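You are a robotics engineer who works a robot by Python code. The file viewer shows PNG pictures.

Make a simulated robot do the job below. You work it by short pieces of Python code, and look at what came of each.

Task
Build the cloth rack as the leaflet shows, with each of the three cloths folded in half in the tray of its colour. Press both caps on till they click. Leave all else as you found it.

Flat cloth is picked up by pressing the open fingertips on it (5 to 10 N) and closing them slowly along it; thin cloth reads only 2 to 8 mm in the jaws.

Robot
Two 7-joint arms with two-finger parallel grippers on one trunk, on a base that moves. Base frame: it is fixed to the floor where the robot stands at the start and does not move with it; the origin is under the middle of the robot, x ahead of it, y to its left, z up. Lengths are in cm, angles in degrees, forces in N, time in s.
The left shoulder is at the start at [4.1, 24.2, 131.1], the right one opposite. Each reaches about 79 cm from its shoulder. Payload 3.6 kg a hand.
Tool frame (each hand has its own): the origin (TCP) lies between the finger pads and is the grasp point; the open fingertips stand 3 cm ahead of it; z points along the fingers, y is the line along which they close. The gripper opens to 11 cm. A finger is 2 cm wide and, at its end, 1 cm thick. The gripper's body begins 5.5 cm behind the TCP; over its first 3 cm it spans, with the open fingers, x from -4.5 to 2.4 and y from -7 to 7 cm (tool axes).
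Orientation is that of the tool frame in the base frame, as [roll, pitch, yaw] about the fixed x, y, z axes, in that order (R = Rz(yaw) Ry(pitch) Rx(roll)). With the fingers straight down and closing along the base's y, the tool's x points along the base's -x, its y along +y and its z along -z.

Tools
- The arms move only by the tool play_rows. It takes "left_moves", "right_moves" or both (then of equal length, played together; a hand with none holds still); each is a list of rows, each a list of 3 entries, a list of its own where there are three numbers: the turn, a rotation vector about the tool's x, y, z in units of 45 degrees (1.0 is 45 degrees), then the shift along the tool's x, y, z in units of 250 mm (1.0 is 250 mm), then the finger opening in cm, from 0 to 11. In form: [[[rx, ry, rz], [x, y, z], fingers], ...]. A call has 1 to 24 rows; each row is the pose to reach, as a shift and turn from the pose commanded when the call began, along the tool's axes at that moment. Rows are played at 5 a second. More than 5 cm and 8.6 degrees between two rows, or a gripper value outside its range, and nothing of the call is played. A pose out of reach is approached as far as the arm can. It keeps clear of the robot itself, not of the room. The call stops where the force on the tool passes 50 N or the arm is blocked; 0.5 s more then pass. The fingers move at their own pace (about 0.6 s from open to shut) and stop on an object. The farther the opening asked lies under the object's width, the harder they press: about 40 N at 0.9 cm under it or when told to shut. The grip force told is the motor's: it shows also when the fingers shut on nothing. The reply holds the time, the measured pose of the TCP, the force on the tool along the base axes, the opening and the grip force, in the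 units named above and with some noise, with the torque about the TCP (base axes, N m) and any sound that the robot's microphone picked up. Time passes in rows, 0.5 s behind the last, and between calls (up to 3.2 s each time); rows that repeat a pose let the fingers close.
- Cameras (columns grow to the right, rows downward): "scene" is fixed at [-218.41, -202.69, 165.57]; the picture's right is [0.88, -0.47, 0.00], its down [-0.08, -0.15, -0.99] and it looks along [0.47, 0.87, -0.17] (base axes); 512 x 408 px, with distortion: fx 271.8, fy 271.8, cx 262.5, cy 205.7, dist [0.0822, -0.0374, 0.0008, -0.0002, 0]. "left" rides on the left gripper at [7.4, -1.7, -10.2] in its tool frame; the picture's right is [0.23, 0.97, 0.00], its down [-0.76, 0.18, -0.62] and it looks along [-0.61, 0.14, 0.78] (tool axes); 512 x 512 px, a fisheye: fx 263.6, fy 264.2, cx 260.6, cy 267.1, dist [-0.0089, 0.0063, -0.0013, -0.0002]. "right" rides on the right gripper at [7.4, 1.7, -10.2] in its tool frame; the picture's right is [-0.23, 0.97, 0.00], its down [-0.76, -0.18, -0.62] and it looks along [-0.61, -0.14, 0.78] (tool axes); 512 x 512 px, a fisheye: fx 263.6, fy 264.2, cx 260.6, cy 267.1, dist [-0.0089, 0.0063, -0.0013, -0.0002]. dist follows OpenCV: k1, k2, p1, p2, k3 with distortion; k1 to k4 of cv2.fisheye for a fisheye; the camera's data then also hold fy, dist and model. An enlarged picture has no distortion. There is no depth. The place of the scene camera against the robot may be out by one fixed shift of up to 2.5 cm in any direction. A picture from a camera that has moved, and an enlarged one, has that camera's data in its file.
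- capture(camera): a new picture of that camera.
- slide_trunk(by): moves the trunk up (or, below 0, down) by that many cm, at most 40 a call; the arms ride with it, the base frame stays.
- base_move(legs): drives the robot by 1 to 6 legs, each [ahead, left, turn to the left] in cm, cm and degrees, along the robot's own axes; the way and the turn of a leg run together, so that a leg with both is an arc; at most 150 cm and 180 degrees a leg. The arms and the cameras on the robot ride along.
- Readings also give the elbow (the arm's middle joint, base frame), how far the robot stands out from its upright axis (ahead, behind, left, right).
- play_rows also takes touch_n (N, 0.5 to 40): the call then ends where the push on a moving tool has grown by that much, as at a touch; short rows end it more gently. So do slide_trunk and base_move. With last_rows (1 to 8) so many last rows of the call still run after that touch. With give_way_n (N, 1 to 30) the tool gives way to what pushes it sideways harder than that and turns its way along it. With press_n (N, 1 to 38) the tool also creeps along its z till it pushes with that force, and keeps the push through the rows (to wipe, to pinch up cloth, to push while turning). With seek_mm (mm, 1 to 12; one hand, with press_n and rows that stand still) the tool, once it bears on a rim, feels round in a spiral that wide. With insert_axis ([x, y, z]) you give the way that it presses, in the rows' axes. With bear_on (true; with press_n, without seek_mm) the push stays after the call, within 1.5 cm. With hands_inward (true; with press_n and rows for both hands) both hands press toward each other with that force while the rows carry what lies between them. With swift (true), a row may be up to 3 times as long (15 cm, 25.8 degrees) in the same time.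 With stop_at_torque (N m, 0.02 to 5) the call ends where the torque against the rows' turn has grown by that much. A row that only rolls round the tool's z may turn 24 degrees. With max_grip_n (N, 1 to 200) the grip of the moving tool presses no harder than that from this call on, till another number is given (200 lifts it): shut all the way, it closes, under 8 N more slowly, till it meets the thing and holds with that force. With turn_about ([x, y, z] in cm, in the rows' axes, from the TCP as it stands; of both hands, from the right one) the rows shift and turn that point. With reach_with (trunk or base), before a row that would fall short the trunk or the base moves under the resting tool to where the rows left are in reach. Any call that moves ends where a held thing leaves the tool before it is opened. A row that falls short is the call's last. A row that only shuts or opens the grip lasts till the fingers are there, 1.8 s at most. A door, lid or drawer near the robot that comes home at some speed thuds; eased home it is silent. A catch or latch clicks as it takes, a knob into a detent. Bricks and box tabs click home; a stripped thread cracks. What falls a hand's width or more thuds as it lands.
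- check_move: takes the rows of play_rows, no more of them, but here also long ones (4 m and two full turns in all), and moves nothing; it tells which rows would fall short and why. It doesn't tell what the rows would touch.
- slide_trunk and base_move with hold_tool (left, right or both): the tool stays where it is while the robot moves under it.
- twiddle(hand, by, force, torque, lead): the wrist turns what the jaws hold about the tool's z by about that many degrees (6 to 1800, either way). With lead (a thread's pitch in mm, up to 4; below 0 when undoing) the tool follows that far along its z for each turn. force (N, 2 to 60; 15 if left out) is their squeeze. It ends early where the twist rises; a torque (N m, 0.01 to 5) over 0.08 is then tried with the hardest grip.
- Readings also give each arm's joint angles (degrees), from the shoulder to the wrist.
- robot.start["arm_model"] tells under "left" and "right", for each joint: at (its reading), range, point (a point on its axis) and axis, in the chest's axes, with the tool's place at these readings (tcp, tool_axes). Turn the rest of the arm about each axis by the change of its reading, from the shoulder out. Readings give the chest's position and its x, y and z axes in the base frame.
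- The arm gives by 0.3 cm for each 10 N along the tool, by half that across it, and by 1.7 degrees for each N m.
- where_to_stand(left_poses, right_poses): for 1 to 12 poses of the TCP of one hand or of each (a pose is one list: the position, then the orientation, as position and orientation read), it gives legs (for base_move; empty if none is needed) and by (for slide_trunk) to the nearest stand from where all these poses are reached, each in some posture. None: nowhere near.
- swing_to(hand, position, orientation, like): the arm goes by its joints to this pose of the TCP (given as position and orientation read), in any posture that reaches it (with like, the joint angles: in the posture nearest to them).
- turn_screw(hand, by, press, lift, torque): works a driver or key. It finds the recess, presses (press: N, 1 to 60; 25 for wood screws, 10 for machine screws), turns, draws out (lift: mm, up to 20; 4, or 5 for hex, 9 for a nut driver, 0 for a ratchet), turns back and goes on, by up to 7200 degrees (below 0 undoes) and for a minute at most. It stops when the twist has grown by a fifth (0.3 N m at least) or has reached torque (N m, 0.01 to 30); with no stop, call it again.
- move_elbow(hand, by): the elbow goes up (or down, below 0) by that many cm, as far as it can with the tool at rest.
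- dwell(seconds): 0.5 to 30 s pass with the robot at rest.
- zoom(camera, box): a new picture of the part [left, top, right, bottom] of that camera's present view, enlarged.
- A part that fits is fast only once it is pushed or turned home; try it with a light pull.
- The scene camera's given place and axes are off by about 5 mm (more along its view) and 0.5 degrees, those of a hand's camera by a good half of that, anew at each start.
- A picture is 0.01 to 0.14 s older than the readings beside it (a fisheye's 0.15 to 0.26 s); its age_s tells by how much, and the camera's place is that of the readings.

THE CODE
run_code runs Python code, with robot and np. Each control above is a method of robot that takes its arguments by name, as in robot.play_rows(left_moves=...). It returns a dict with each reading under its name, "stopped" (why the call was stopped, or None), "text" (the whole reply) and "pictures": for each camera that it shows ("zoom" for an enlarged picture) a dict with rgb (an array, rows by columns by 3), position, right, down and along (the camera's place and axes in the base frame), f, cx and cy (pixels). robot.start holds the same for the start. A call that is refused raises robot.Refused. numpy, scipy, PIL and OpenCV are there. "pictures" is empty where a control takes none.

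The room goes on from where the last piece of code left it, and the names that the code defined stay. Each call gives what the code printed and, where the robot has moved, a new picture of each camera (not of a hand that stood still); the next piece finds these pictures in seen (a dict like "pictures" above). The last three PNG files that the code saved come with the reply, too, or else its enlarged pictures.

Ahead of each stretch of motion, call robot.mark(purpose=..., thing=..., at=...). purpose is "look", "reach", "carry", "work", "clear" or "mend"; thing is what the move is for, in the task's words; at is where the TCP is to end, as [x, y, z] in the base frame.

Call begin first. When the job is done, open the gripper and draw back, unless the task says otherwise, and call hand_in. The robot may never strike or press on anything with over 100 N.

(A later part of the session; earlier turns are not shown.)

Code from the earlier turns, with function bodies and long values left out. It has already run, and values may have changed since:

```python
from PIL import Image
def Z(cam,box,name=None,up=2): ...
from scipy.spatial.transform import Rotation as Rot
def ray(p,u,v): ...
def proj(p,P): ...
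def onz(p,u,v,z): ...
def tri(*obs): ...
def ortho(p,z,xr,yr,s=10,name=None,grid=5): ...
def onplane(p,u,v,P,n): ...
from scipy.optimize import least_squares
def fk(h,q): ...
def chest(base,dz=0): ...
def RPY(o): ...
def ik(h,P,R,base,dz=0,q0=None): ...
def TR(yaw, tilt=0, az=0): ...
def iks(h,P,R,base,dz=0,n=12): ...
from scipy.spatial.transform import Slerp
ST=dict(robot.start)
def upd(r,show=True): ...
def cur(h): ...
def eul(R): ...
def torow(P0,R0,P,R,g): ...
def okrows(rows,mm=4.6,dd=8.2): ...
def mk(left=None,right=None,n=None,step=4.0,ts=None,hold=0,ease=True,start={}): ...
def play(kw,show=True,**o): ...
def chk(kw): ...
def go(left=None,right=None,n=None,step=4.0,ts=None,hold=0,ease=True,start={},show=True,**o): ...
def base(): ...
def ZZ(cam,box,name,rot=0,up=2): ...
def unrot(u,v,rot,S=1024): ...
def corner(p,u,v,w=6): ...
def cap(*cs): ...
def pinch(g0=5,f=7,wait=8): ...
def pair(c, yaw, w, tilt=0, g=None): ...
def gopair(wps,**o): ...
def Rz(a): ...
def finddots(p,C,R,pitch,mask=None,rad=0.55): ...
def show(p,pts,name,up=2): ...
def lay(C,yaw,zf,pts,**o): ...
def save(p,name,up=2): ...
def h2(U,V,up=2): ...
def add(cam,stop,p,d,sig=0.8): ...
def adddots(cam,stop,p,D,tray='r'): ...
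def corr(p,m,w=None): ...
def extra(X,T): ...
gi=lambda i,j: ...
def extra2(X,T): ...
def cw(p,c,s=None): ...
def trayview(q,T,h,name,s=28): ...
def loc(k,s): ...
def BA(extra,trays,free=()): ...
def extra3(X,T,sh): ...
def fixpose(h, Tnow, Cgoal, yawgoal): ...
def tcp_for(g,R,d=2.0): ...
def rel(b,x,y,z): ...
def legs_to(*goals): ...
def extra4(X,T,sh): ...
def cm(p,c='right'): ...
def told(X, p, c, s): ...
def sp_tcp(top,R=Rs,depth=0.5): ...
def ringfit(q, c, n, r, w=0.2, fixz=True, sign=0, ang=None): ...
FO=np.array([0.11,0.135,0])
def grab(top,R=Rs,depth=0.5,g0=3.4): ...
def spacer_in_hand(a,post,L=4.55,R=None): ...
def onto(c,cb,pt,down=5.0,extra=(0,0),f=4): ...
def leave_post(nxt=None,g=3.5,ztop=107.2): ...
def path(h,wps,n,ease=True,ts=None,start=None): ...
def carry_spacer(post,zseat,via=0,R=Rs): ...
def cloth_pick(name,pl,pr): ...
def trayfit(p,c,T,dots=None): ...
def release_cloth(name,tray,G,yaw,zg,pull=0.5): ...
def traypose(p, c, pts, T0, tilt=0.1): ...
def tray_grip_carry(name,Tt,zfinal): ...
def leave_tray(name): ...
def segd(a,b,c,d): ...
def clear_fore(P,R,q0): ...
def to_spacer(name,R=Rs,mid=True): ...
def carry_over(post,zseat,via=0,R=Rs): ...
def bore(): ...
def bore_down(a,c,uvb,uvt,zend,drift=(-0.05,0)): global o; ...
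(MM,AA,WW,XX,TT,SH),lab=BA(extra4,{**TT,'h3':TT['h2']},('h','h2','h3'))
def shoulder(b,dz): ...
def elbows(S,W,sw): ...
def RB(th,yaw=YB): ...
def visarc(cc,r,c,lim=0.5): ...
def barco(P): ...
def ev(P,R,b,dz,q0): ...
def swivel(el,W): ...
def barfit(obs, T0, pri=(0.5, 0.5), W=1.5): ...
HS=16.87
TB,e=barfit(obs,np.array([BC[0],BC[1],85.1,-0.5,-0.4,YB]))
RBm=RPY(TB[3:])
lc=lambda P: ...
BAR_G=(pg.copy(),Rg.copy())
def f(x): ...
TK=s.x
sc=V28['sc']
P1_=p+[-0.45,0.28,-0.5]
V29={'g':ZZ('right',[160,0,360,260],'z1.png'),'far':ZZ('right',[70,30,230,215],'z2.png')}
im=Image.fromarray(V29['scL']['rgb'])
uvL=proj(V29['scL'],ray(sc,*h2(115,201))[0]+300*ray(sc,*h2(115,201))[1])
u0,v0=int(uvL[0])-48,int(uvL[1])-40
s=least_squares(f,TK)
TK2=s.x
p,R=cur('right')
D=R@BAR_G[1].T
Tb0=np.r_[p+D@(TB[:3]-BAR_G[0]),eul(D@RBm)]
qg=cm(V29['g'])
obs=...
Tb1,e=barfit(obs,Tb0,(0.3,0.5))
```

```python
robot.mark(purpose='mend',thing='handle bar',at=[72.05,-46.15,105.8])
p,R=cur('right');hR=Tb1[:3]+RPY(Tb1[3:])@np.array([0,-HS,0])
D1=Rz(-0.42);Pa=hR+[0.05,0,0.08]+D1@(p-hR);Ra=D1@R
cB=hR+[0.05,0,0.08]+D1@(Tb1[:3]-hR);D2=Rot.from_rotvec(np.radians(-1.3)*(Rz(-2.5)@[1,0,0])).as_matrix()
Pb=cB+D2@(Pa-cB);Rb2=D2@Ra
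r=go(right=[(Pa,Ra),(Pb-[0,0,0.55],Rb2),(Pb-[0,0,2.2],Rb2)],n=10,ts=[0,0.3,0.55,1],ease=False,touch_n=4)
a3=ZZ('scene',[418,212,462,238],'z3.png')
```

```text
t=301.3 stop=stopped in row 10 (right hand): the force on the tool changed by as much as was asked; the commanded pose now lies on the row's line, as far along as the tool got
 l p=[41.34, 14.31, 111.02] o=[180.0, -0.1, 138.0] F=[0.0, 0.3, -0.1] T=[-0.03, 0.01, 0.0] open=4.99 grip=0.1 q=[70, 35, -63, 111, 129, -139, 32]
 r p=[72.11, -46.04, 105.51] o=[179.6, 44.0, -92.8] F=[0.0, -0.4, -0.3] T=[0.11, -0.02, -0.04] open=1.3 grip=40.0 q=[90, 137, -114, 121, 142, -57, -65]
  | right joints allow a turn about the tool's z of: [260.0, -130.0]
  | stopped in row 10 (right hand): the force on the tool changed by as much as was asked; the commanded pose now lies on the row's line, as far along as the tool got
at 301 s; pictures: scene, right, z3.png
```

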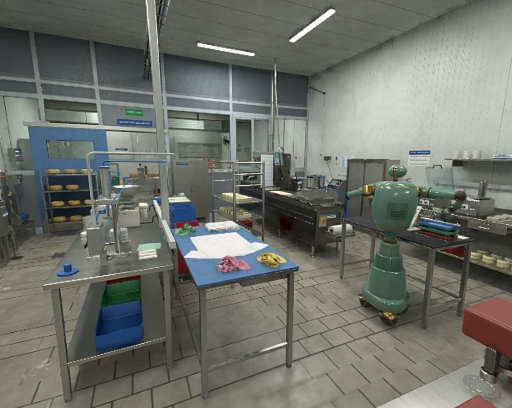

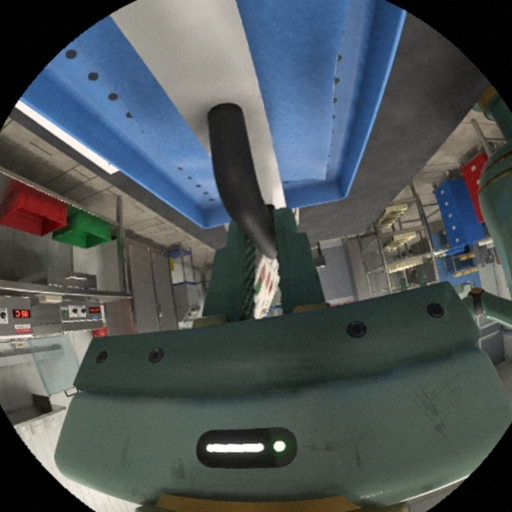

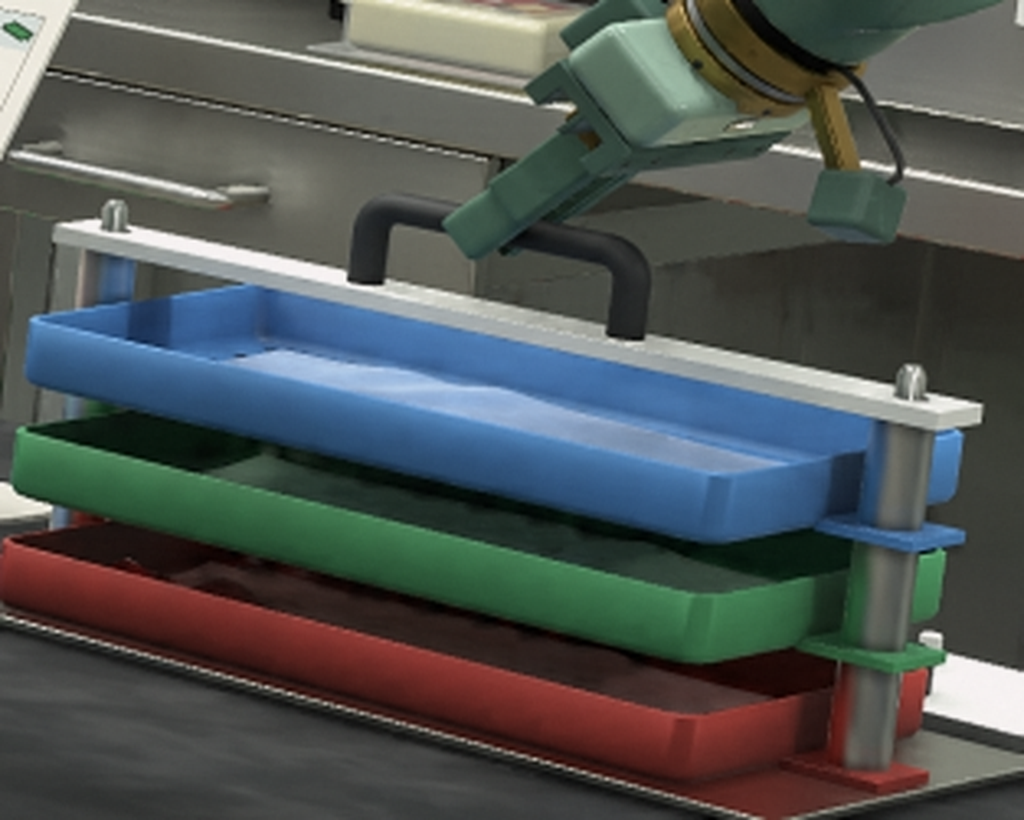

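```python
p,R=cur('right')
robot.mark(purpose='clear',thing='handle bar',at=(p+[0,-2,4]).tolist())
play(dict(right_moves=[[[0,0,0],[0,0,0],3.4]]),show=False)
K2=np.array([86.2,-56.4,87.3]);Rc=TR(-2.3)
robot.mark(purpose='reach',thing='cap',at=[86.4,-56.3,88.7])
Rm=Slerp([0,1],Rot.from_matrix([R,Rc]))([0.55]).as_matrix()[0]
kw=mk(right=[(p+[0,-1.5,4.5],R,3.4),([82,-52,111],Rm,3.4),([87.3,-56.3,105],Rc,3.4),([87.0,-56.3,93.5],Rc,3.4)],n=23,hold=1,ts=[0,0.11,0.45,0.76,1]);print(okrows(kw['right_moves'],4.95,8.55));ck=robot.check_move(**kw)['text'];print(ck)
if 'every row' in ck:
    r=play(kw);print(ST['right_elbow'])
    a=ZZ('right',[190,120,330,260],'z1.png')
    a3=ZZ('scene',[425,205,475,245],'z3.png')
```

```text
True
every row is in reach
t=307.0 stop=None
 l p=[41.35, 14.33, 111.02] o=[180.0, -0.1, 138.0] F=[-0.1, 0.0, -0.2] T=[0.01, 0.0, 0.0] open=4.99 grip=0.2 q=[70, 35, -63, 111, 129, -139, 32]
 r p=[87.05, -56.32, 93.61] o=[179.7, -0.2, -2.5] F=[-0.2, 0.4, -0.3] T=[-0.06, -0.02, 0.0] open=3.39 grip=0.1 q=[88, 102, -123, 84, 112, -61, -133]
  | right joints allow a turn about the tool's z of: [310.0, -40.0]
[65.19, -64.3, 129.9]
at 307 s; pictures: scene, right, z1.png, z3.png
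```

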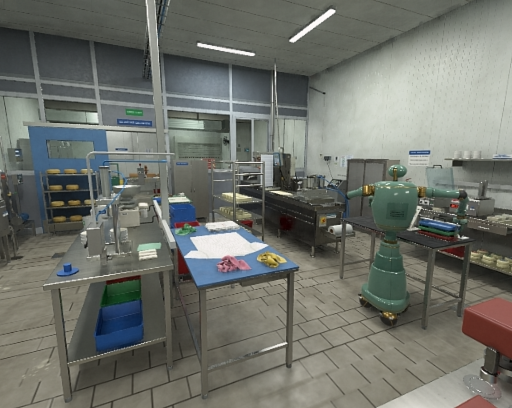

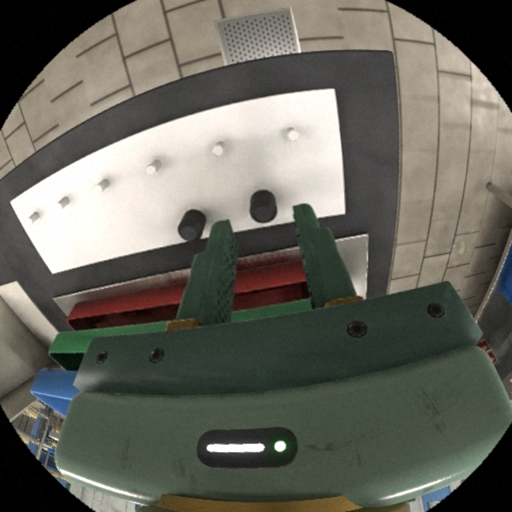

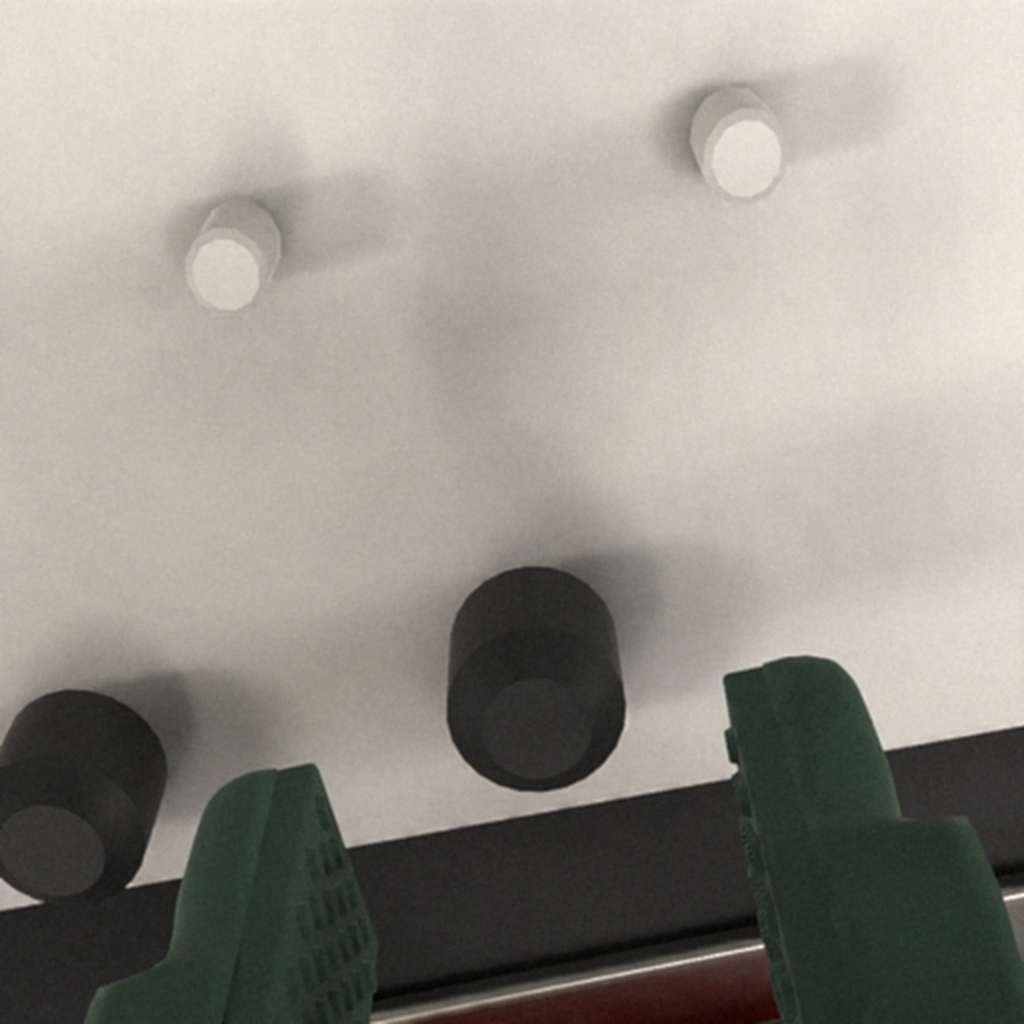

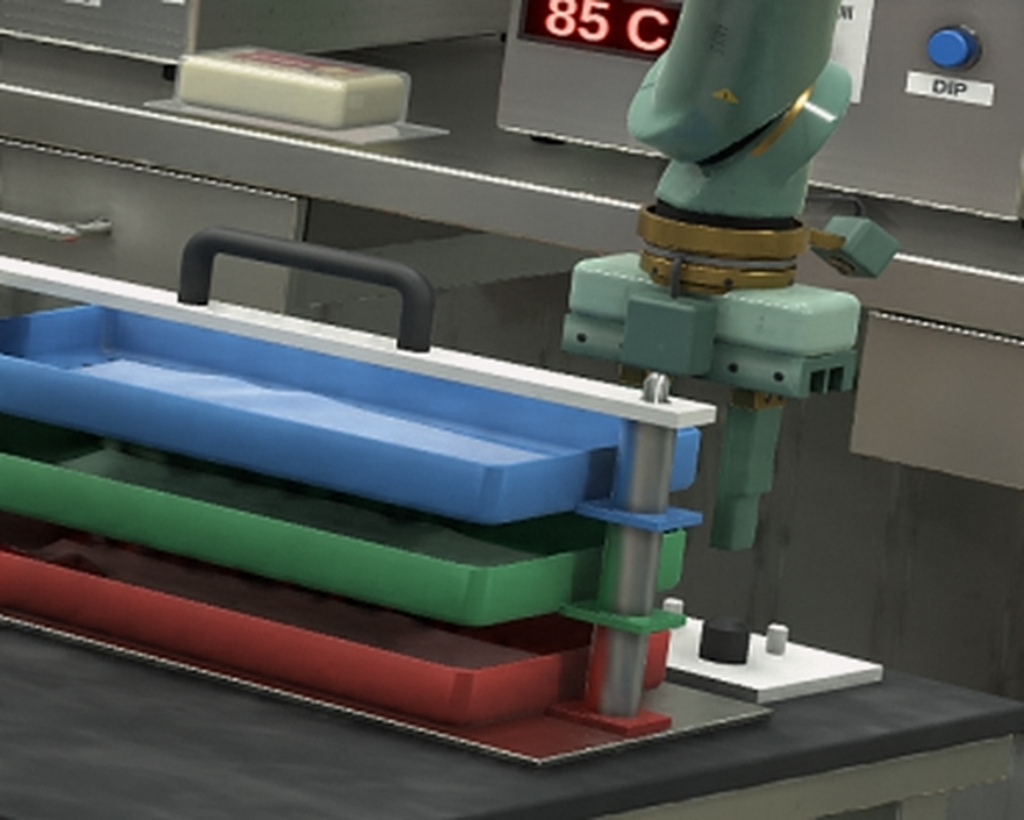

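```python
import inspect
print(cur('right'))
a=ZZ('right',[190,120,330,260],'z1.png')
b=ZZ('right',[100,60,420,380],'z2.png')
```

```text
(array([ 87.05, -56.32,  93.61]), array([[ 1.  , -0.04,  0.  ],
       [-0.04, -1.  , -0.01],
       [ 0.  ,  0.01, -1.  ]]))
at 307 s; pictures: z1.png, z2.png
```

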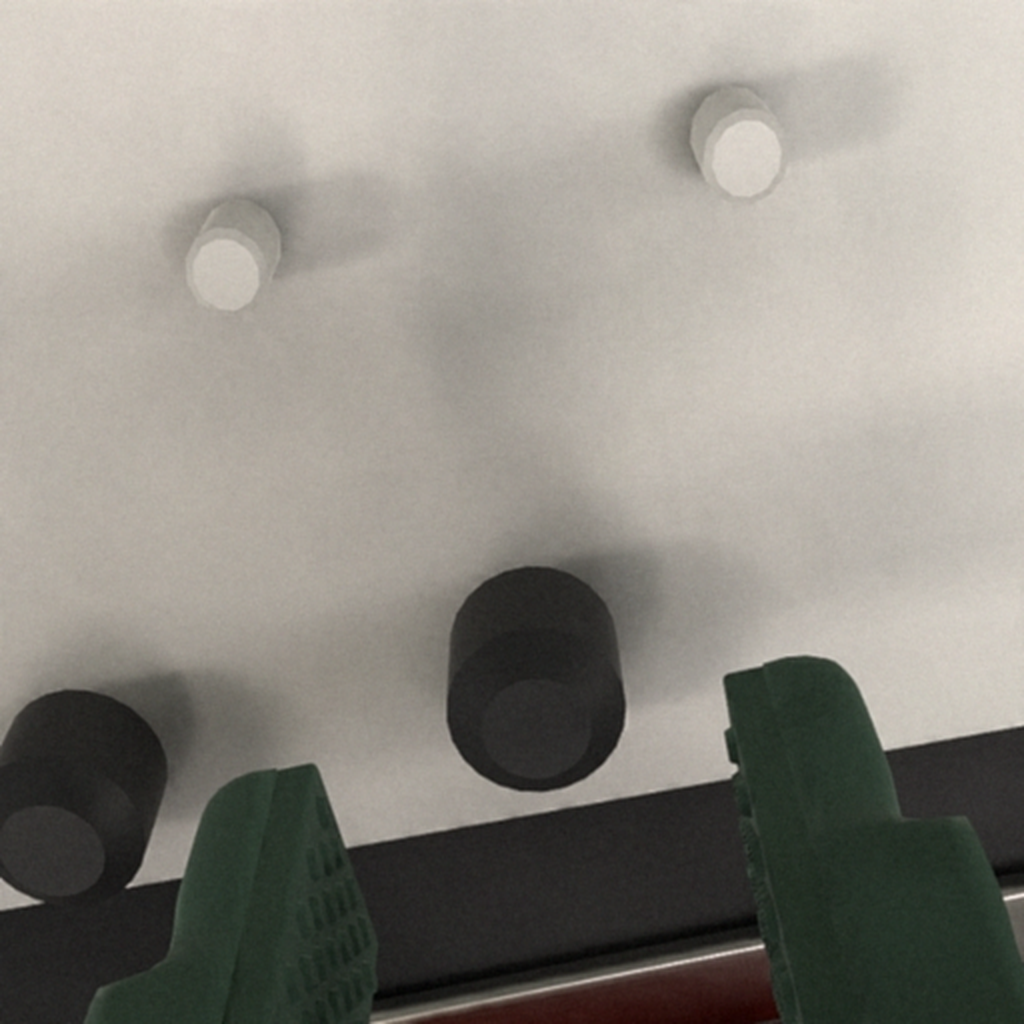

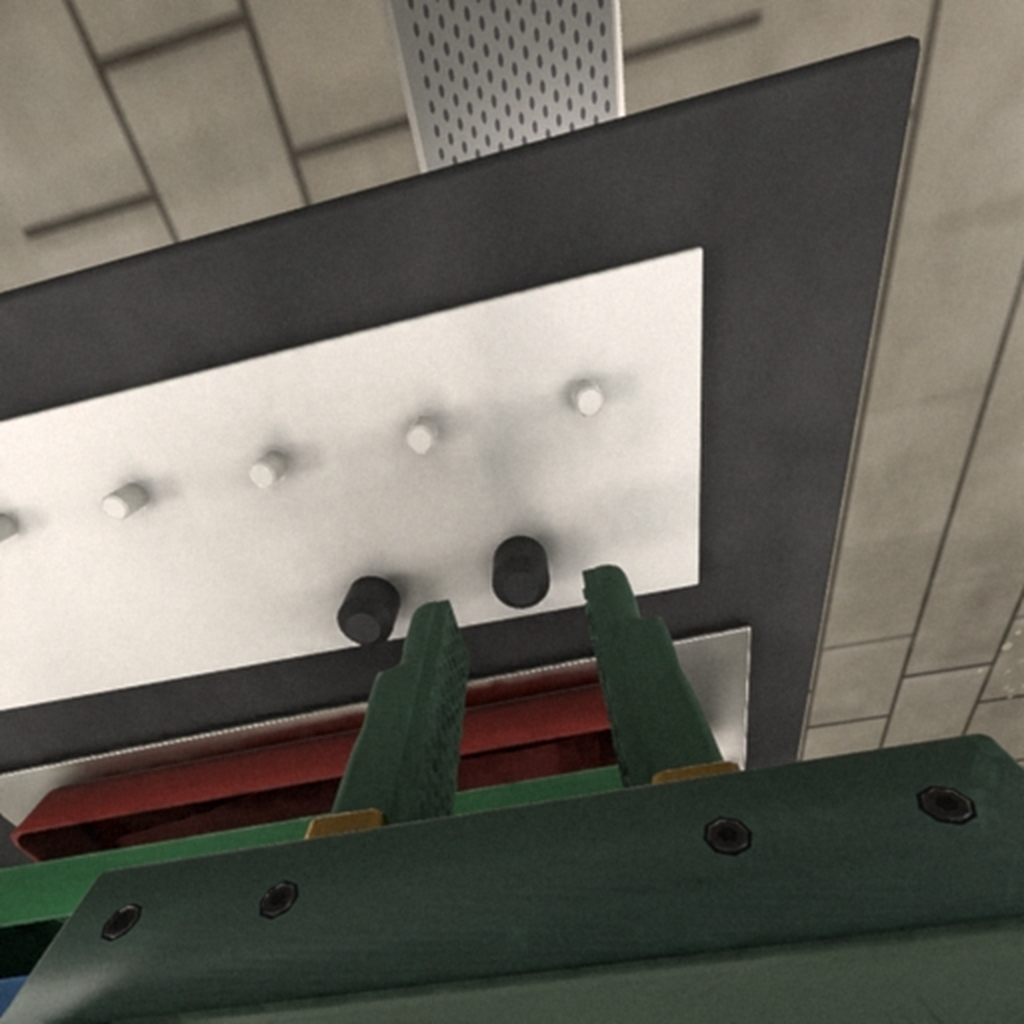

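```python
q=cm(a)
for z in (87.1,87.2,87.3):
    print(z, onz(q,*h2(537,728),z), onz(q,*h2(537,709),z-0.45), onz(q,*h2(535,567),z-2.1), onz(q,*h2(51,850),z))
c0=onz(q,*h2(537,709),86.8)
# half of the shoulder circle facing the robot (silhouette), base circle facing the camera
for z in (86.7,86.8,86.9):
    c0=onz(q,*h2(537,709),z)
    print(z,ringfit(q,c0,[0,0,1],1.0,0.15,sign=1,ang=np.arange(-80,81,4)))
    print(z,ringfit(q,c0,[0,0,1],1.0,0.15,sign=1,ang=np.arange(100,261,4)))
print(XX['k1'] if 'k1' in XX else XX.keys())
print(q['position'])
```

```text
87.1 [ 86.25 -56.25  87.1 ] [ 86.26 -56.26  86.65] [ 87.21 -56.52  85.  ] [ 86.3  -50.45  87.1 ]
87.2 [ 86.3  -56.26  87.2 ] [ 86.3  -56.27  86.75] [ 87.25 -56.53  85.1 ] [ 86.35 -50.5   87.2 ]
87.3 [ 86.35 -56.27  87.3 ] [ 86.35 -56.28  86.85] [ 87.29 -56.54  85.2 ] [ 86.4  -50.54  87.3 ]
86.7 (array([ 86.25, -56.24,  86.7 ]), np.float64(0.9979439707648444), 0.003405914016621381)
86.7 (array([ 86.22, -56.25,  86.7 ]), np.float64(1.0242683491811098), 0.008769220737204764)
86.8 (array([ 86.29, -56.25,  86.8 ]), np.float64(0.9923341876356744), 0.0032300717172802917)
86.8 (array([ 86.26, -56.26,  86.8 ]), np.float64(1.015976734040943), 0.012718690308983094)
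86.9 (array([ 86.34, -56.26,  86.9 ]), np.float64(0.9866225787561121), 0.0025534619885690946)
86.9 (array([ 86.31, -56.27,  86.9 ]), np.float64(1.0111392338060767), 0.011573879842772694)
[ 86.22 -50.73  86.55]
[ 94.36 -58.17 103.8 ]
at 307 s; pictures: none, as the robot has not moved
```

```python
print(ringfit(q,[86.26,-56.25,85.1],[0,0,1],1.0,0.15,sign=1,ang=np.arange(110,251,4)))
K2=np.array([86.26,-56.25,88.6])
Pg=K2-Rc@np.array(FO)+np.array([0.2,0,0])
print(Pg)
robot.mark(purpose='reach',thing='right cap',at=[float(x) for x in Pg])
P,R=cur('right')
kw=mk(right=[(np.array([Pg[0],Pg[1],90.9]),Rc,3.4),(Pg,Rc,3.4)],n=7)
chk(kw)
r=play(kw,touch_n=6)
print(r['stopped'])
```

```text
(array([ 86.31, -56.25,  85.1 ]), np.float64(0.9950495554835141), 0.0024258348804160335)
[ 86.36 -56.11  88.6 ]
check: every row is in reach
t=309.4 stop=stopped in row 5 (right hand): the force on the tool changed by as much as was asked; the commanded pose now lies on the row's line, as far along as the tool got
 l p=[41.32, 14.34, 111.01] o=[180.0, -0.1, 138.0] F=[-0.2, 0.0, -0.1] T=[0.01, -0.02, 0.0] open=4.99 grip=0.1 q=[70, 35, -63, 111, 129, -139, 32]
 r p=[86.37, -56.09, 90.08] o=[179.8, 0.1, -2.1] F=[0.2, 0.4, 1.1] T=[-0.1, -0.03, 0.0] open=3.39 grip=0.3 q=[86, 97, -130, 81, 114, -51, -138]
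  | right joints allow a turn about the tool's z of: [310.0, -30.0]
  | stopped in row 5 (right hand): the force on the tool changed by as much as was asked; the commanded pose now lies on the row's line, as far along as the tool got
stopped in row 5 (right hand): the force on the tool changed by as much as was asked; the commanded pose now lies on the row's line, as far along as the tool got
at 309 s; pictures: scene, right
```

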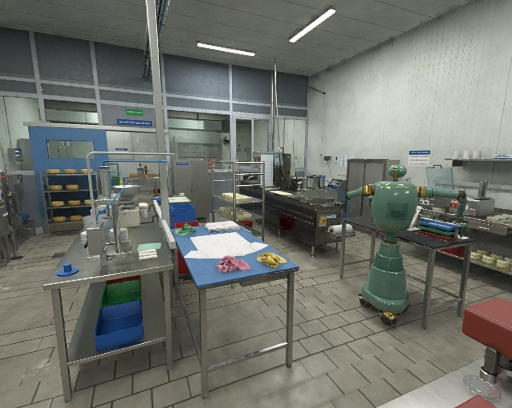

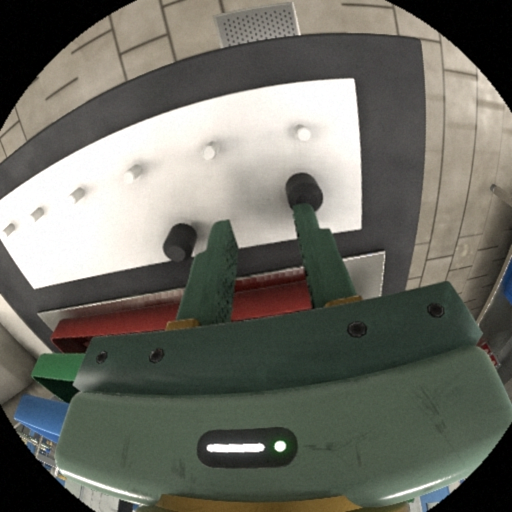

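```python
a2=ZZ('right',[190,120,370,300],'z1.png')
b2=ZZ('right',[100,60,420,380],'z2.png')
s=ZZ('scene',[425,205,475,245],'z3.png')
print(a2['position'], a['position'])
```

```text
[ 93.72 -58.09 100.37] [ 94.35 -58.32 103.94]
at 309 s; pictures: z1.png, z2.png, z3.png
```

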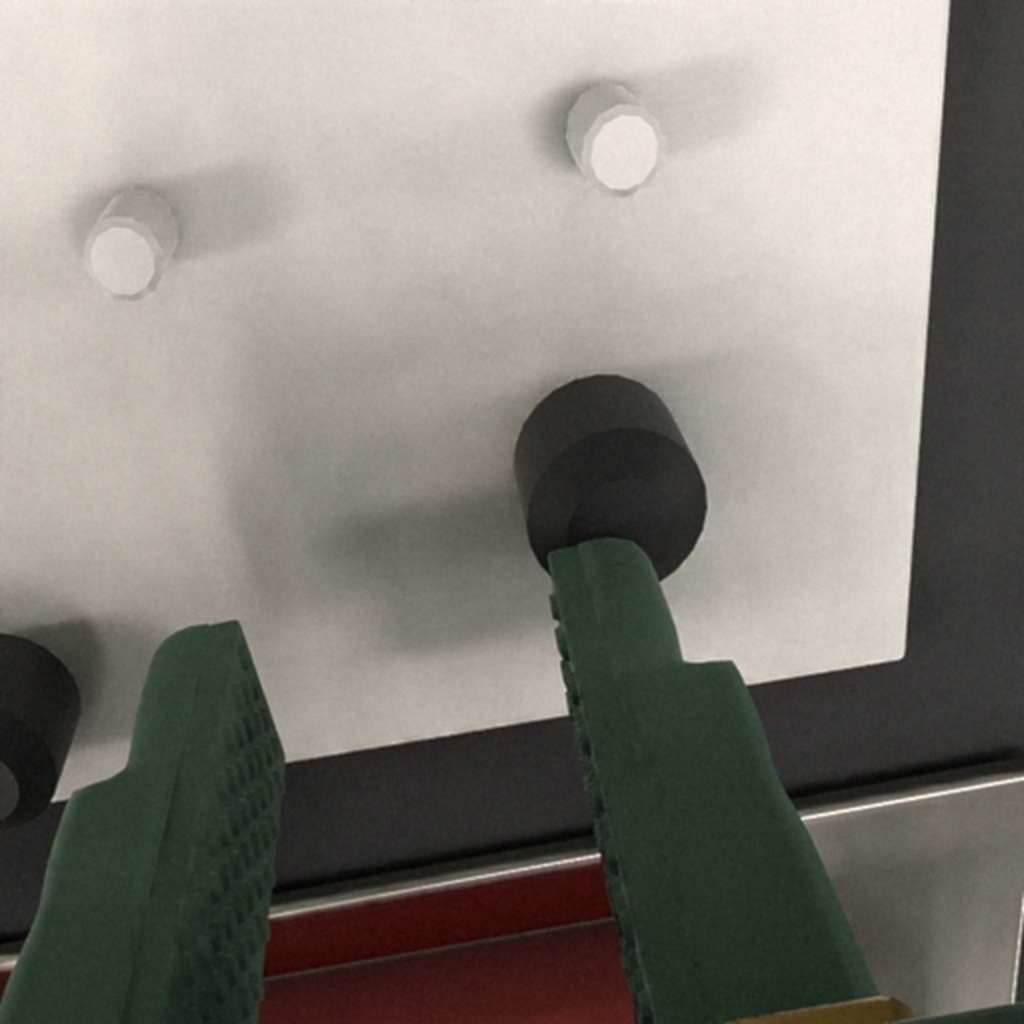

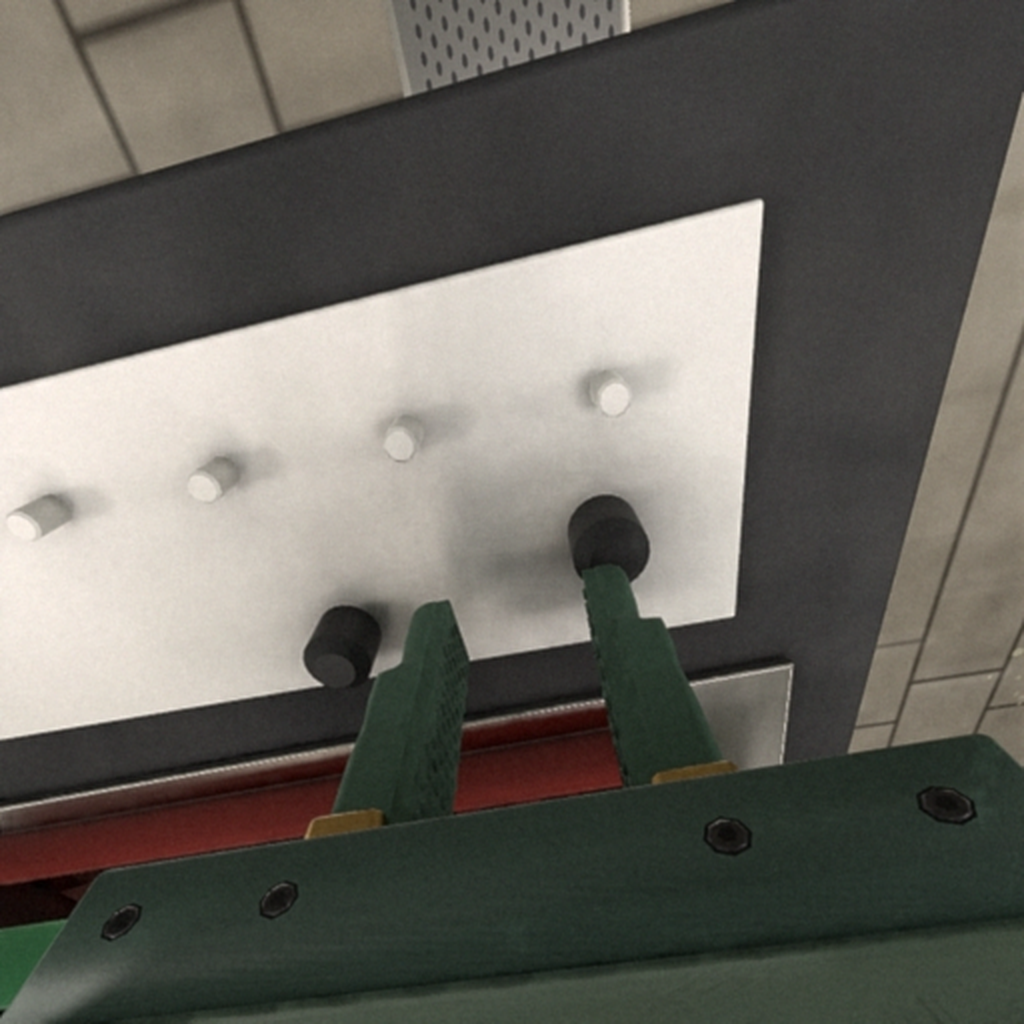

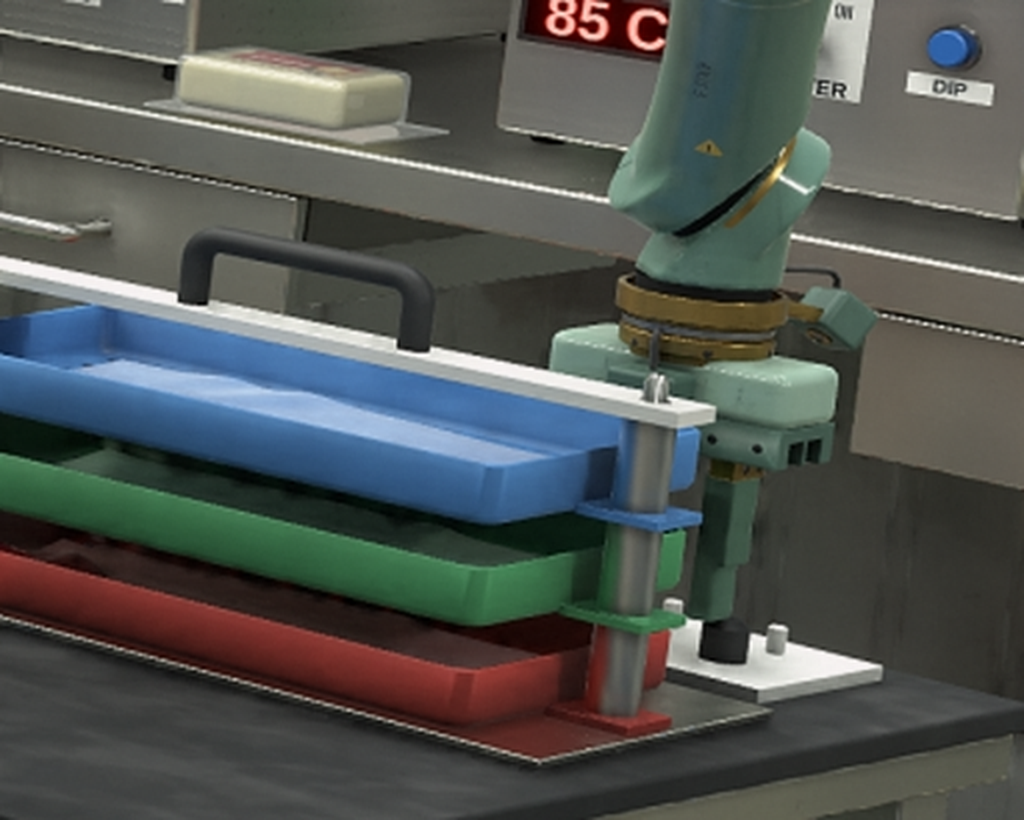

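```python
q=cm(a);q2=cm(a2)
print('pegs before',onz(q,*h2(747,158),86.6),onz(q,*h2(225,273),86.6))
print('pegs now',onz(q2,*h2(623,152),86.6),onz(q2,*h2(122,259),86.6))
print('cap before',onz(q,*h2(537,709),86.75))
print('cap now',onz(q2,*h2(615,510),86.75))
c=onz(q2,*h2(603,460),85.1);print(c)
print(ringfit(q2,c,[0,0,1],1.0,0.2,sign=1,ang=np.arange(110,251,4)))
print('finger tips',onz(q2,*h2(550,552),87.1),onz(q2,*h2(238,622),87.1))
qb=cm(b);qb2=cm(b2)
print('k1',onz(qb,*h2(365,627),87.2),onz(qb2,*h2(335,667),87.2))
print('board corner',onz(qb,*h2(703,248),85.1),onz(qb2,*h2(763,201),85.1),onz(qb,*h2(698,584),85.1),onz(qb2,*h2(735,615),85.1))
print(kw)
```

```text
pegs before [ 91.01 -59.56  86.6 ] [ 91.41 -54.58  86.6 ]
pegs now [ 90.94 -59.57  86.6 ] [ 91.33 -54.59  86.6 ]
cap before [ 86.3  -56.27  86.75]
cap now [ 87.46 -58.92  86.75]
[ 87.37 -59.    85.1 ]
(array([ 87.43, -58.91,  85.1 ]), np.float64(1.0019504023398393), 0.0031913887505451433)
finger tips [ 87.33 -58.12  87.1 ] [ 87.44 -54.48  87.1 ]
k1 [ 86.37 -50.58  87.2 ] [ 86.35 -50.57  87.2 ]
board corner [ 93.5  -63.26  85.1 ] [ 93.43 -63.29  85.1 ] [ 83.62 -62.46  85.1 ] [ 83.57 -62.52  85.1 ]
{'right_moves': [[[0.0010562105851870394, -0.0007014798506366846, -0.0007051624399553503], [-0.006833744715100808, -0.0018115548001709843, 0.016845107700592103], 3.4], [[0.003168631755561123, -0.0021044395519100524, -0.002115487319866013], [-0.018879341292030782, -0.005023542832674757, 0.05086694717687176], 3.4], [[0.005809158218528725, -0.003858139178501763, -0.0038783934197543593], [-0.027789046686360296, -0.007477431073745559, 0.09399206126193732], 3.4], [[0.006674410147022156, -0.004432794272926132, -0.004456065306051964], [-0.028599751616026254, -0.007874049363745675, 0.13778088193881355], 3.4], [[0.006674410147022156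, -0.004432794272926132, -0.004456065306051964], [-0.02872383133689005, -0.008060167338679492, 0.17332647195183679], 3.4], [[0.006674410147022156, -0.004432794272926132, -0.004456065306051964], [-0.028796890147048955, -0.008169754608083297, 0.19425590743628973], 3.4], [[0.006674410147022156, -0.004432794272926132, -0.004456065306051964], [-0.02881785026140782, -0.0082011945082676, 0.20026043119278872], 3.4]]}
at 309 s; pictures: none, as the robot has not moved
```

```python
K2=np.array([87.43,-58.91,88.6])
Pg=K2-Rc@np.array(FO)+np.array([0.05,0,0])
print(Pg)
robot.mark(purpose='mend',thing='right cap',at=[float(x) for x in Pg])
P,R=cur('right')
wp=[(P+np.array([0,0,1.1]),Rc,3.4),(np.array([Pg[0],Pg[1],91.2]),Rc,3.4),(Pg,Rc,3.4)]
rows=[]
pts=[P+[0,0,0.6],P+[0.1,-0.25,1.15],np.array([(P[0]+Pg[0])/2,(P[1]+Pg[1])/2,91.35]),np.array([Pg[0]-0.08,Pg[1]+0.2,91.15]),np.array([Pg[0],Pg[1],90.6]),np.array([Pg[0],Pg[1],89.7]),np.array([Pg[0],Pg[1],88.95]),Pg,Pg]
```

```text
[ 87.38 -58.77  88.6 ]
at 309 s; pictures: none, as the robot has not moved
```

```python
P,R=cur('right')
rows=[torow(P,R,p,Rc,3.4) for p in pts]
r=play({'right_moves':rows},touch_n=6)
a3=ZZ('right',[190,120,370,300],'z1.png')
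s=ZZ('scene',[440,215,475,243],'z3.png')
```

```text
t=312.3 stop=None
 l p=[41.36, 14.33, 111.02] o=[180.0, -0.1, 138.0] F=[-0.2, 0.0, -0.2] T=[0.0, -0.02, 0.01] open=4.99 grip=0.0 q=[70, 35, -63, 111, 129, -139, 32]
 r p=[87.23, -58.72, 88.46] o=[-179.8, -0.1, -2.1] F=[-0.2, 0.4, -0.3] T=[-0.05, -0.02, 0.0] open=3.39 grip=0.2 q=[84, 94, -135, 73, 125, -45, -150]
  | right joints allow a turn about the tool's z of: [320.0, -20.0]
at 312 s; pictures: scene, right, z1.png, z3.png
```

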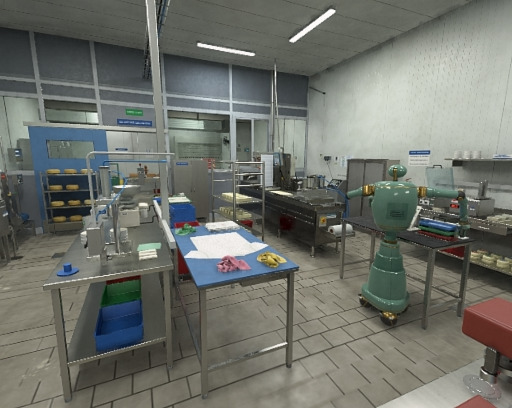

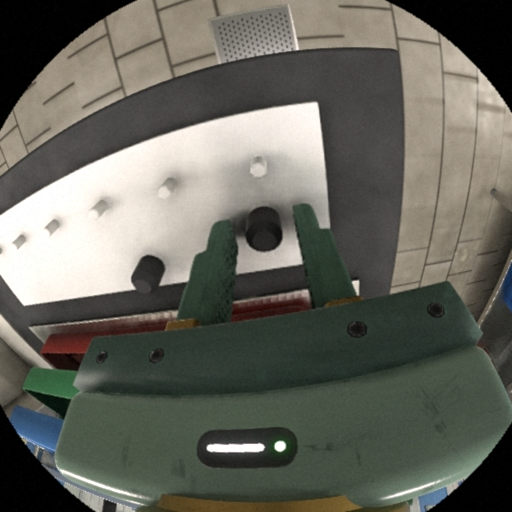

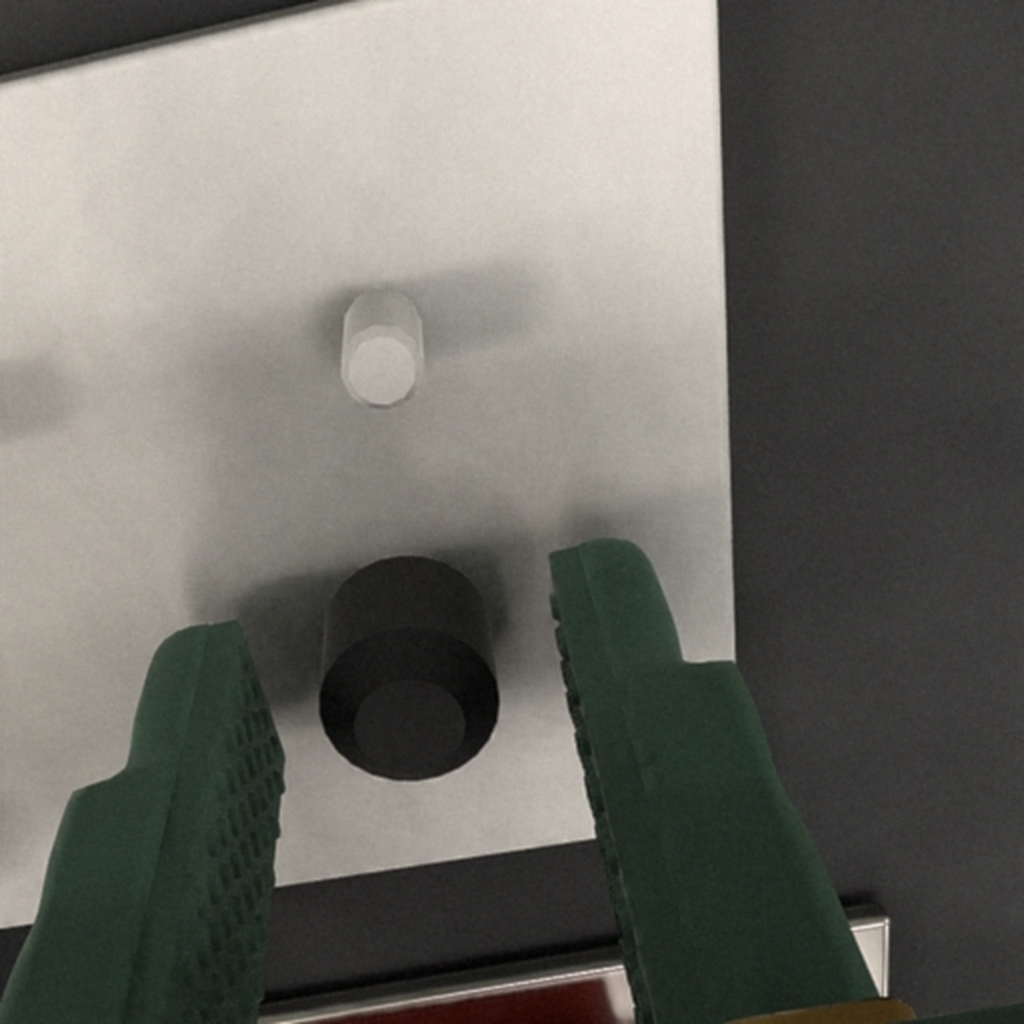

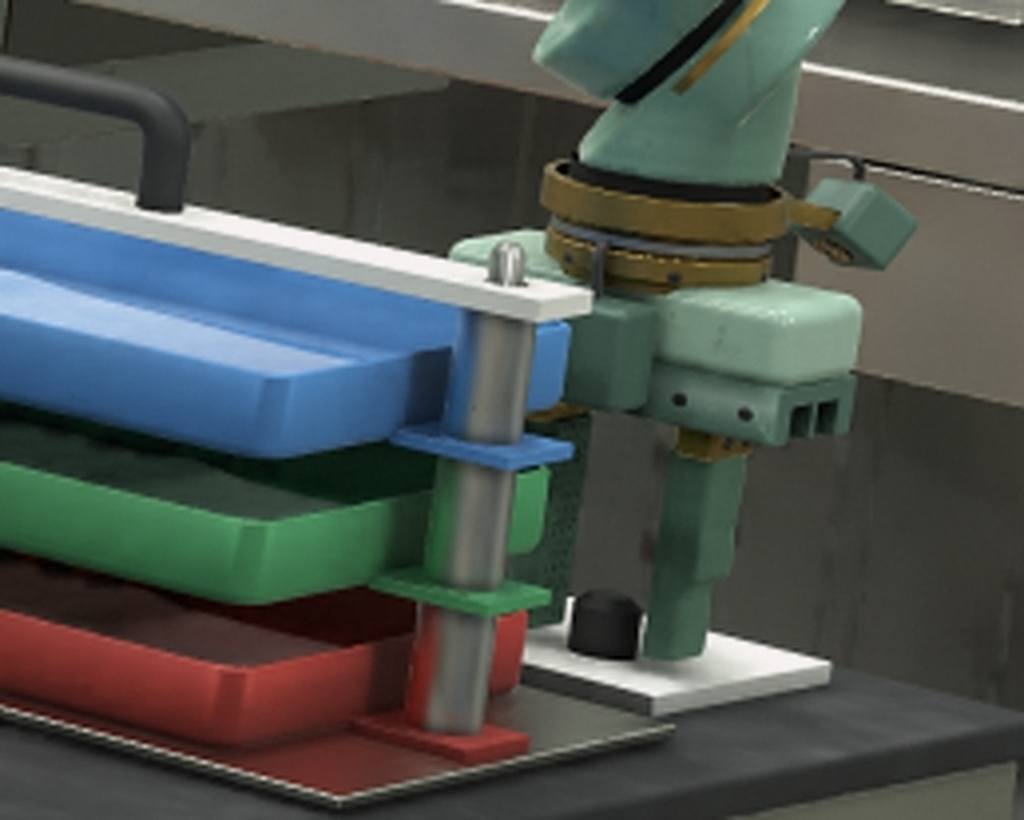

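```python
q3=cm(a3)
print(ringfit(q3,onz(q3,*h2(408,700),86.75),[0,0,1],1.0,0.15,sign=1,ang=np.arange(-80,81,4)))
P,R=cur('right');print(P+R@np.array(FO))
robot.mark(purpose='reach',thing='right cap',at=[float(x) for x in P])
r=play({'right_moves':[[[0,0,0],[0,0,0],0.0]]})
a4=ZZ('right',[190,120,370,300],'z1.png')
```

```text
(array([ 87.47, -58.86,  86.75]), np.float64(0.9845080862191595), 0.004133928131123454)
[ 87.33 -58.86  88.46]
t=312.9 stop=None
 l p=[41.36, 14.32, 111.02] o=[180.0, -0.1, 138.0] F=[-0.3, 0.1, -0.2] T=[-0.01, -0.04, 0.0] open=4.99 grip=0.0 q=[70, 35, -63, 111, 129, -139, 32]
 r p=[87.27, -58.7, 88.55] o=[-179.8, -0.1, -2.6] F=[-0.2, 0.4, -0.1] T=[-0.06, -0.02, -0.01] open=1.87 grip=40.7 q=[84, 94, -135, 73, 125, -46, -150]
  | right joints allow a turn about the tool's z of: [320.0, -20.0]
at 313 s; pictures: scene, right, z1.png
```

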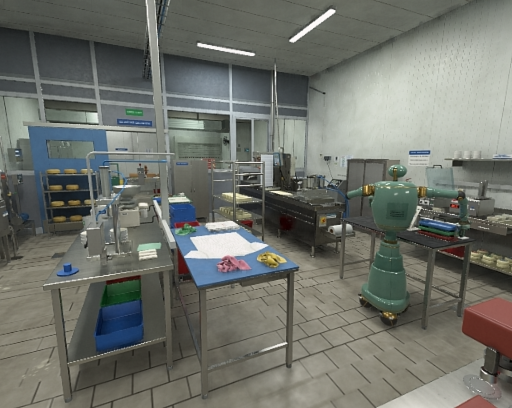

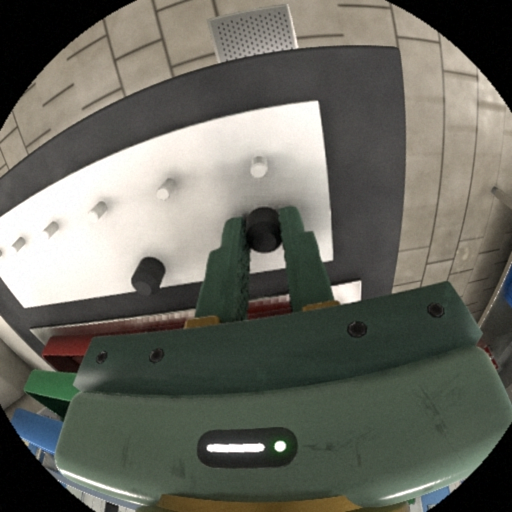

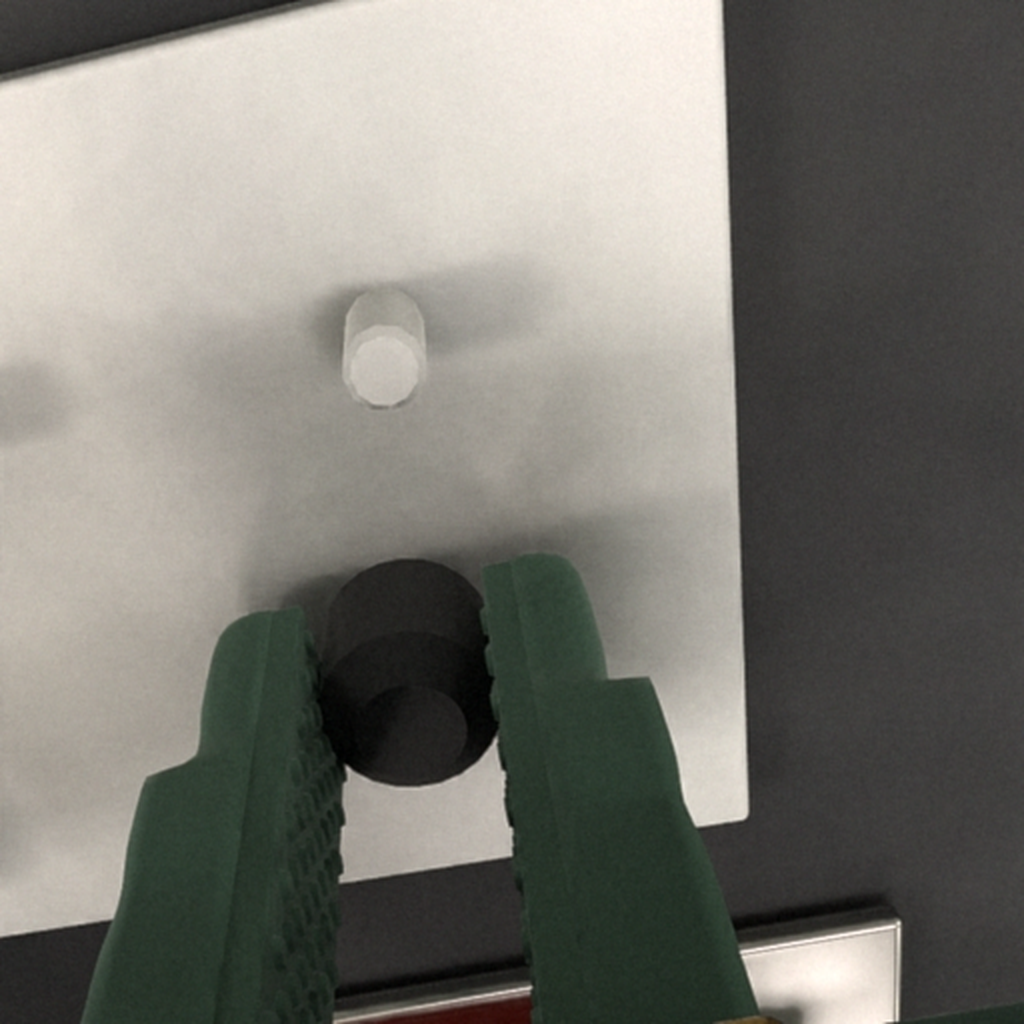

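```python
q4=cm(a4);P,R=cur('right')
cb=ringfit(q4,[87.45,-58.85,85.1],[0,0,1],1.0,0.15,sign=1,ang=np.arange(125,236,3));print(cb)
cs=ringfit(q4,[87.45,-58.85,86.75],[0,0,1],1.0,0.15,sign=1,ang=np.arange(-45,46,3));print(cs)
def totool(p,X):
    # tool pose from the picture's told camera pose
    return X
CB=R.T@(cb[0]-P);CS=R.T@(cs[0]-P);print(CB,CS)
pR=np.array([71.4,-61.9,102.15])
CBt=np.array([0.17,0.14,3.45])
Ph=pR+[0,0,2.2]-Rc@CBt;print(Ph)
wp=[(np.array([P[0],P[1],99.0]),Rc,0),(np.array([P[0]-1.0,P[1]-0.3,104.5]),Rc,0),(np.array([80,-60.5,108]),Rc,0),(Ph,Rc,0)]
kw=mk(right=wp,step=3.6,hold=2);print(len(kw['right_moves']));chk(kw)
Pl=pR+[0,0,-1.5]-Rc@CBt
kw2=mk(right=wp+[(Pl,Rc,0)],step=4.5);chk(kw2)
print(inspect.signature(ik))
```

```text
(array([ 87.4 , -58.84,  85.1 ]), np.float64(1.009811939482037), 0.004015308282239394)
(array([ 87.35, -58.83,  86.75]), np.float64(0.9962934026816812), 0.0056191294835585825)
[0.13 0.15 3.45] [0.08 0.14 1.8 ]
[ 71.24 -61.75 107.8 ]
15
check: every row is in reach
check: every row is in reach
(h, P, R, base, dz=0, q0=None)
at 313 s; pictures: scene
```

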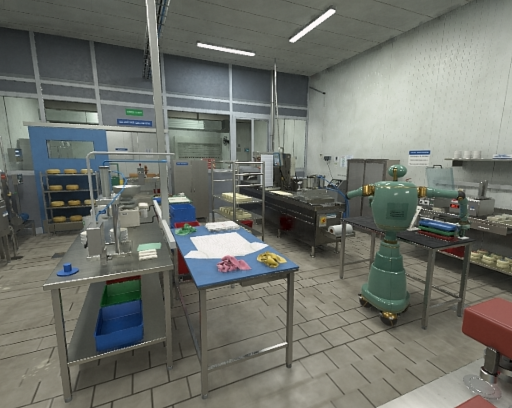

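```python
CBt=np.array([0.12,0.145,3.45])
Ph=pR+[0,0,3.2]-Rc@CBt;print(Ph)
P,R=cur('right')
wp=[(np.array([P[0],P[1],99.0]),Rc,0),(np.array([P[0]-1.2,P[1]-0.3,105]),Rc,0),(np.array([80,-60.5,108.7]),Rc,0),(Ph,Rc,0)]
kw=mk(right=wp,step=3.6,hold=2);chk(kw)
robot.mark(purpose='carry',thing='right cap',at=[float(x) for x in Ph])
r=play(kw)
a5=ZZ('right',[220,160,310,250],'z1.png')
s=ZZ('scene',[440,205,475,233],'z3.png')
```

```text
[ 71.29 -61.75 108.8 ]
check: every row is in reach
t=316.2 stop=None
 l p=[41.35, 14.32, 111.02] o=[180.0, -0.1, 138.0] F=[0.0, -0.1, -0.1] T=[0.03, -0.01, 0.0] open=4.99 grip=0.1 q=[70, 35, -63, 111, 129, -139, 32]
 r p=[71.33, -61.91, 108.81] o=[-179.7, 0.1, -2.2] F=[-0.1, 0.3, -0.5] T=[-0.06, -0.01, 0.0] open=1.87 grip=40.6 q=[80, 144, -96, 122, 117, -87, -127]
  | right joints allow a turn about the tool's z of: [360.0, -50.0]
at 316 s; pictures: scene, right, z1.png, z3.png
```

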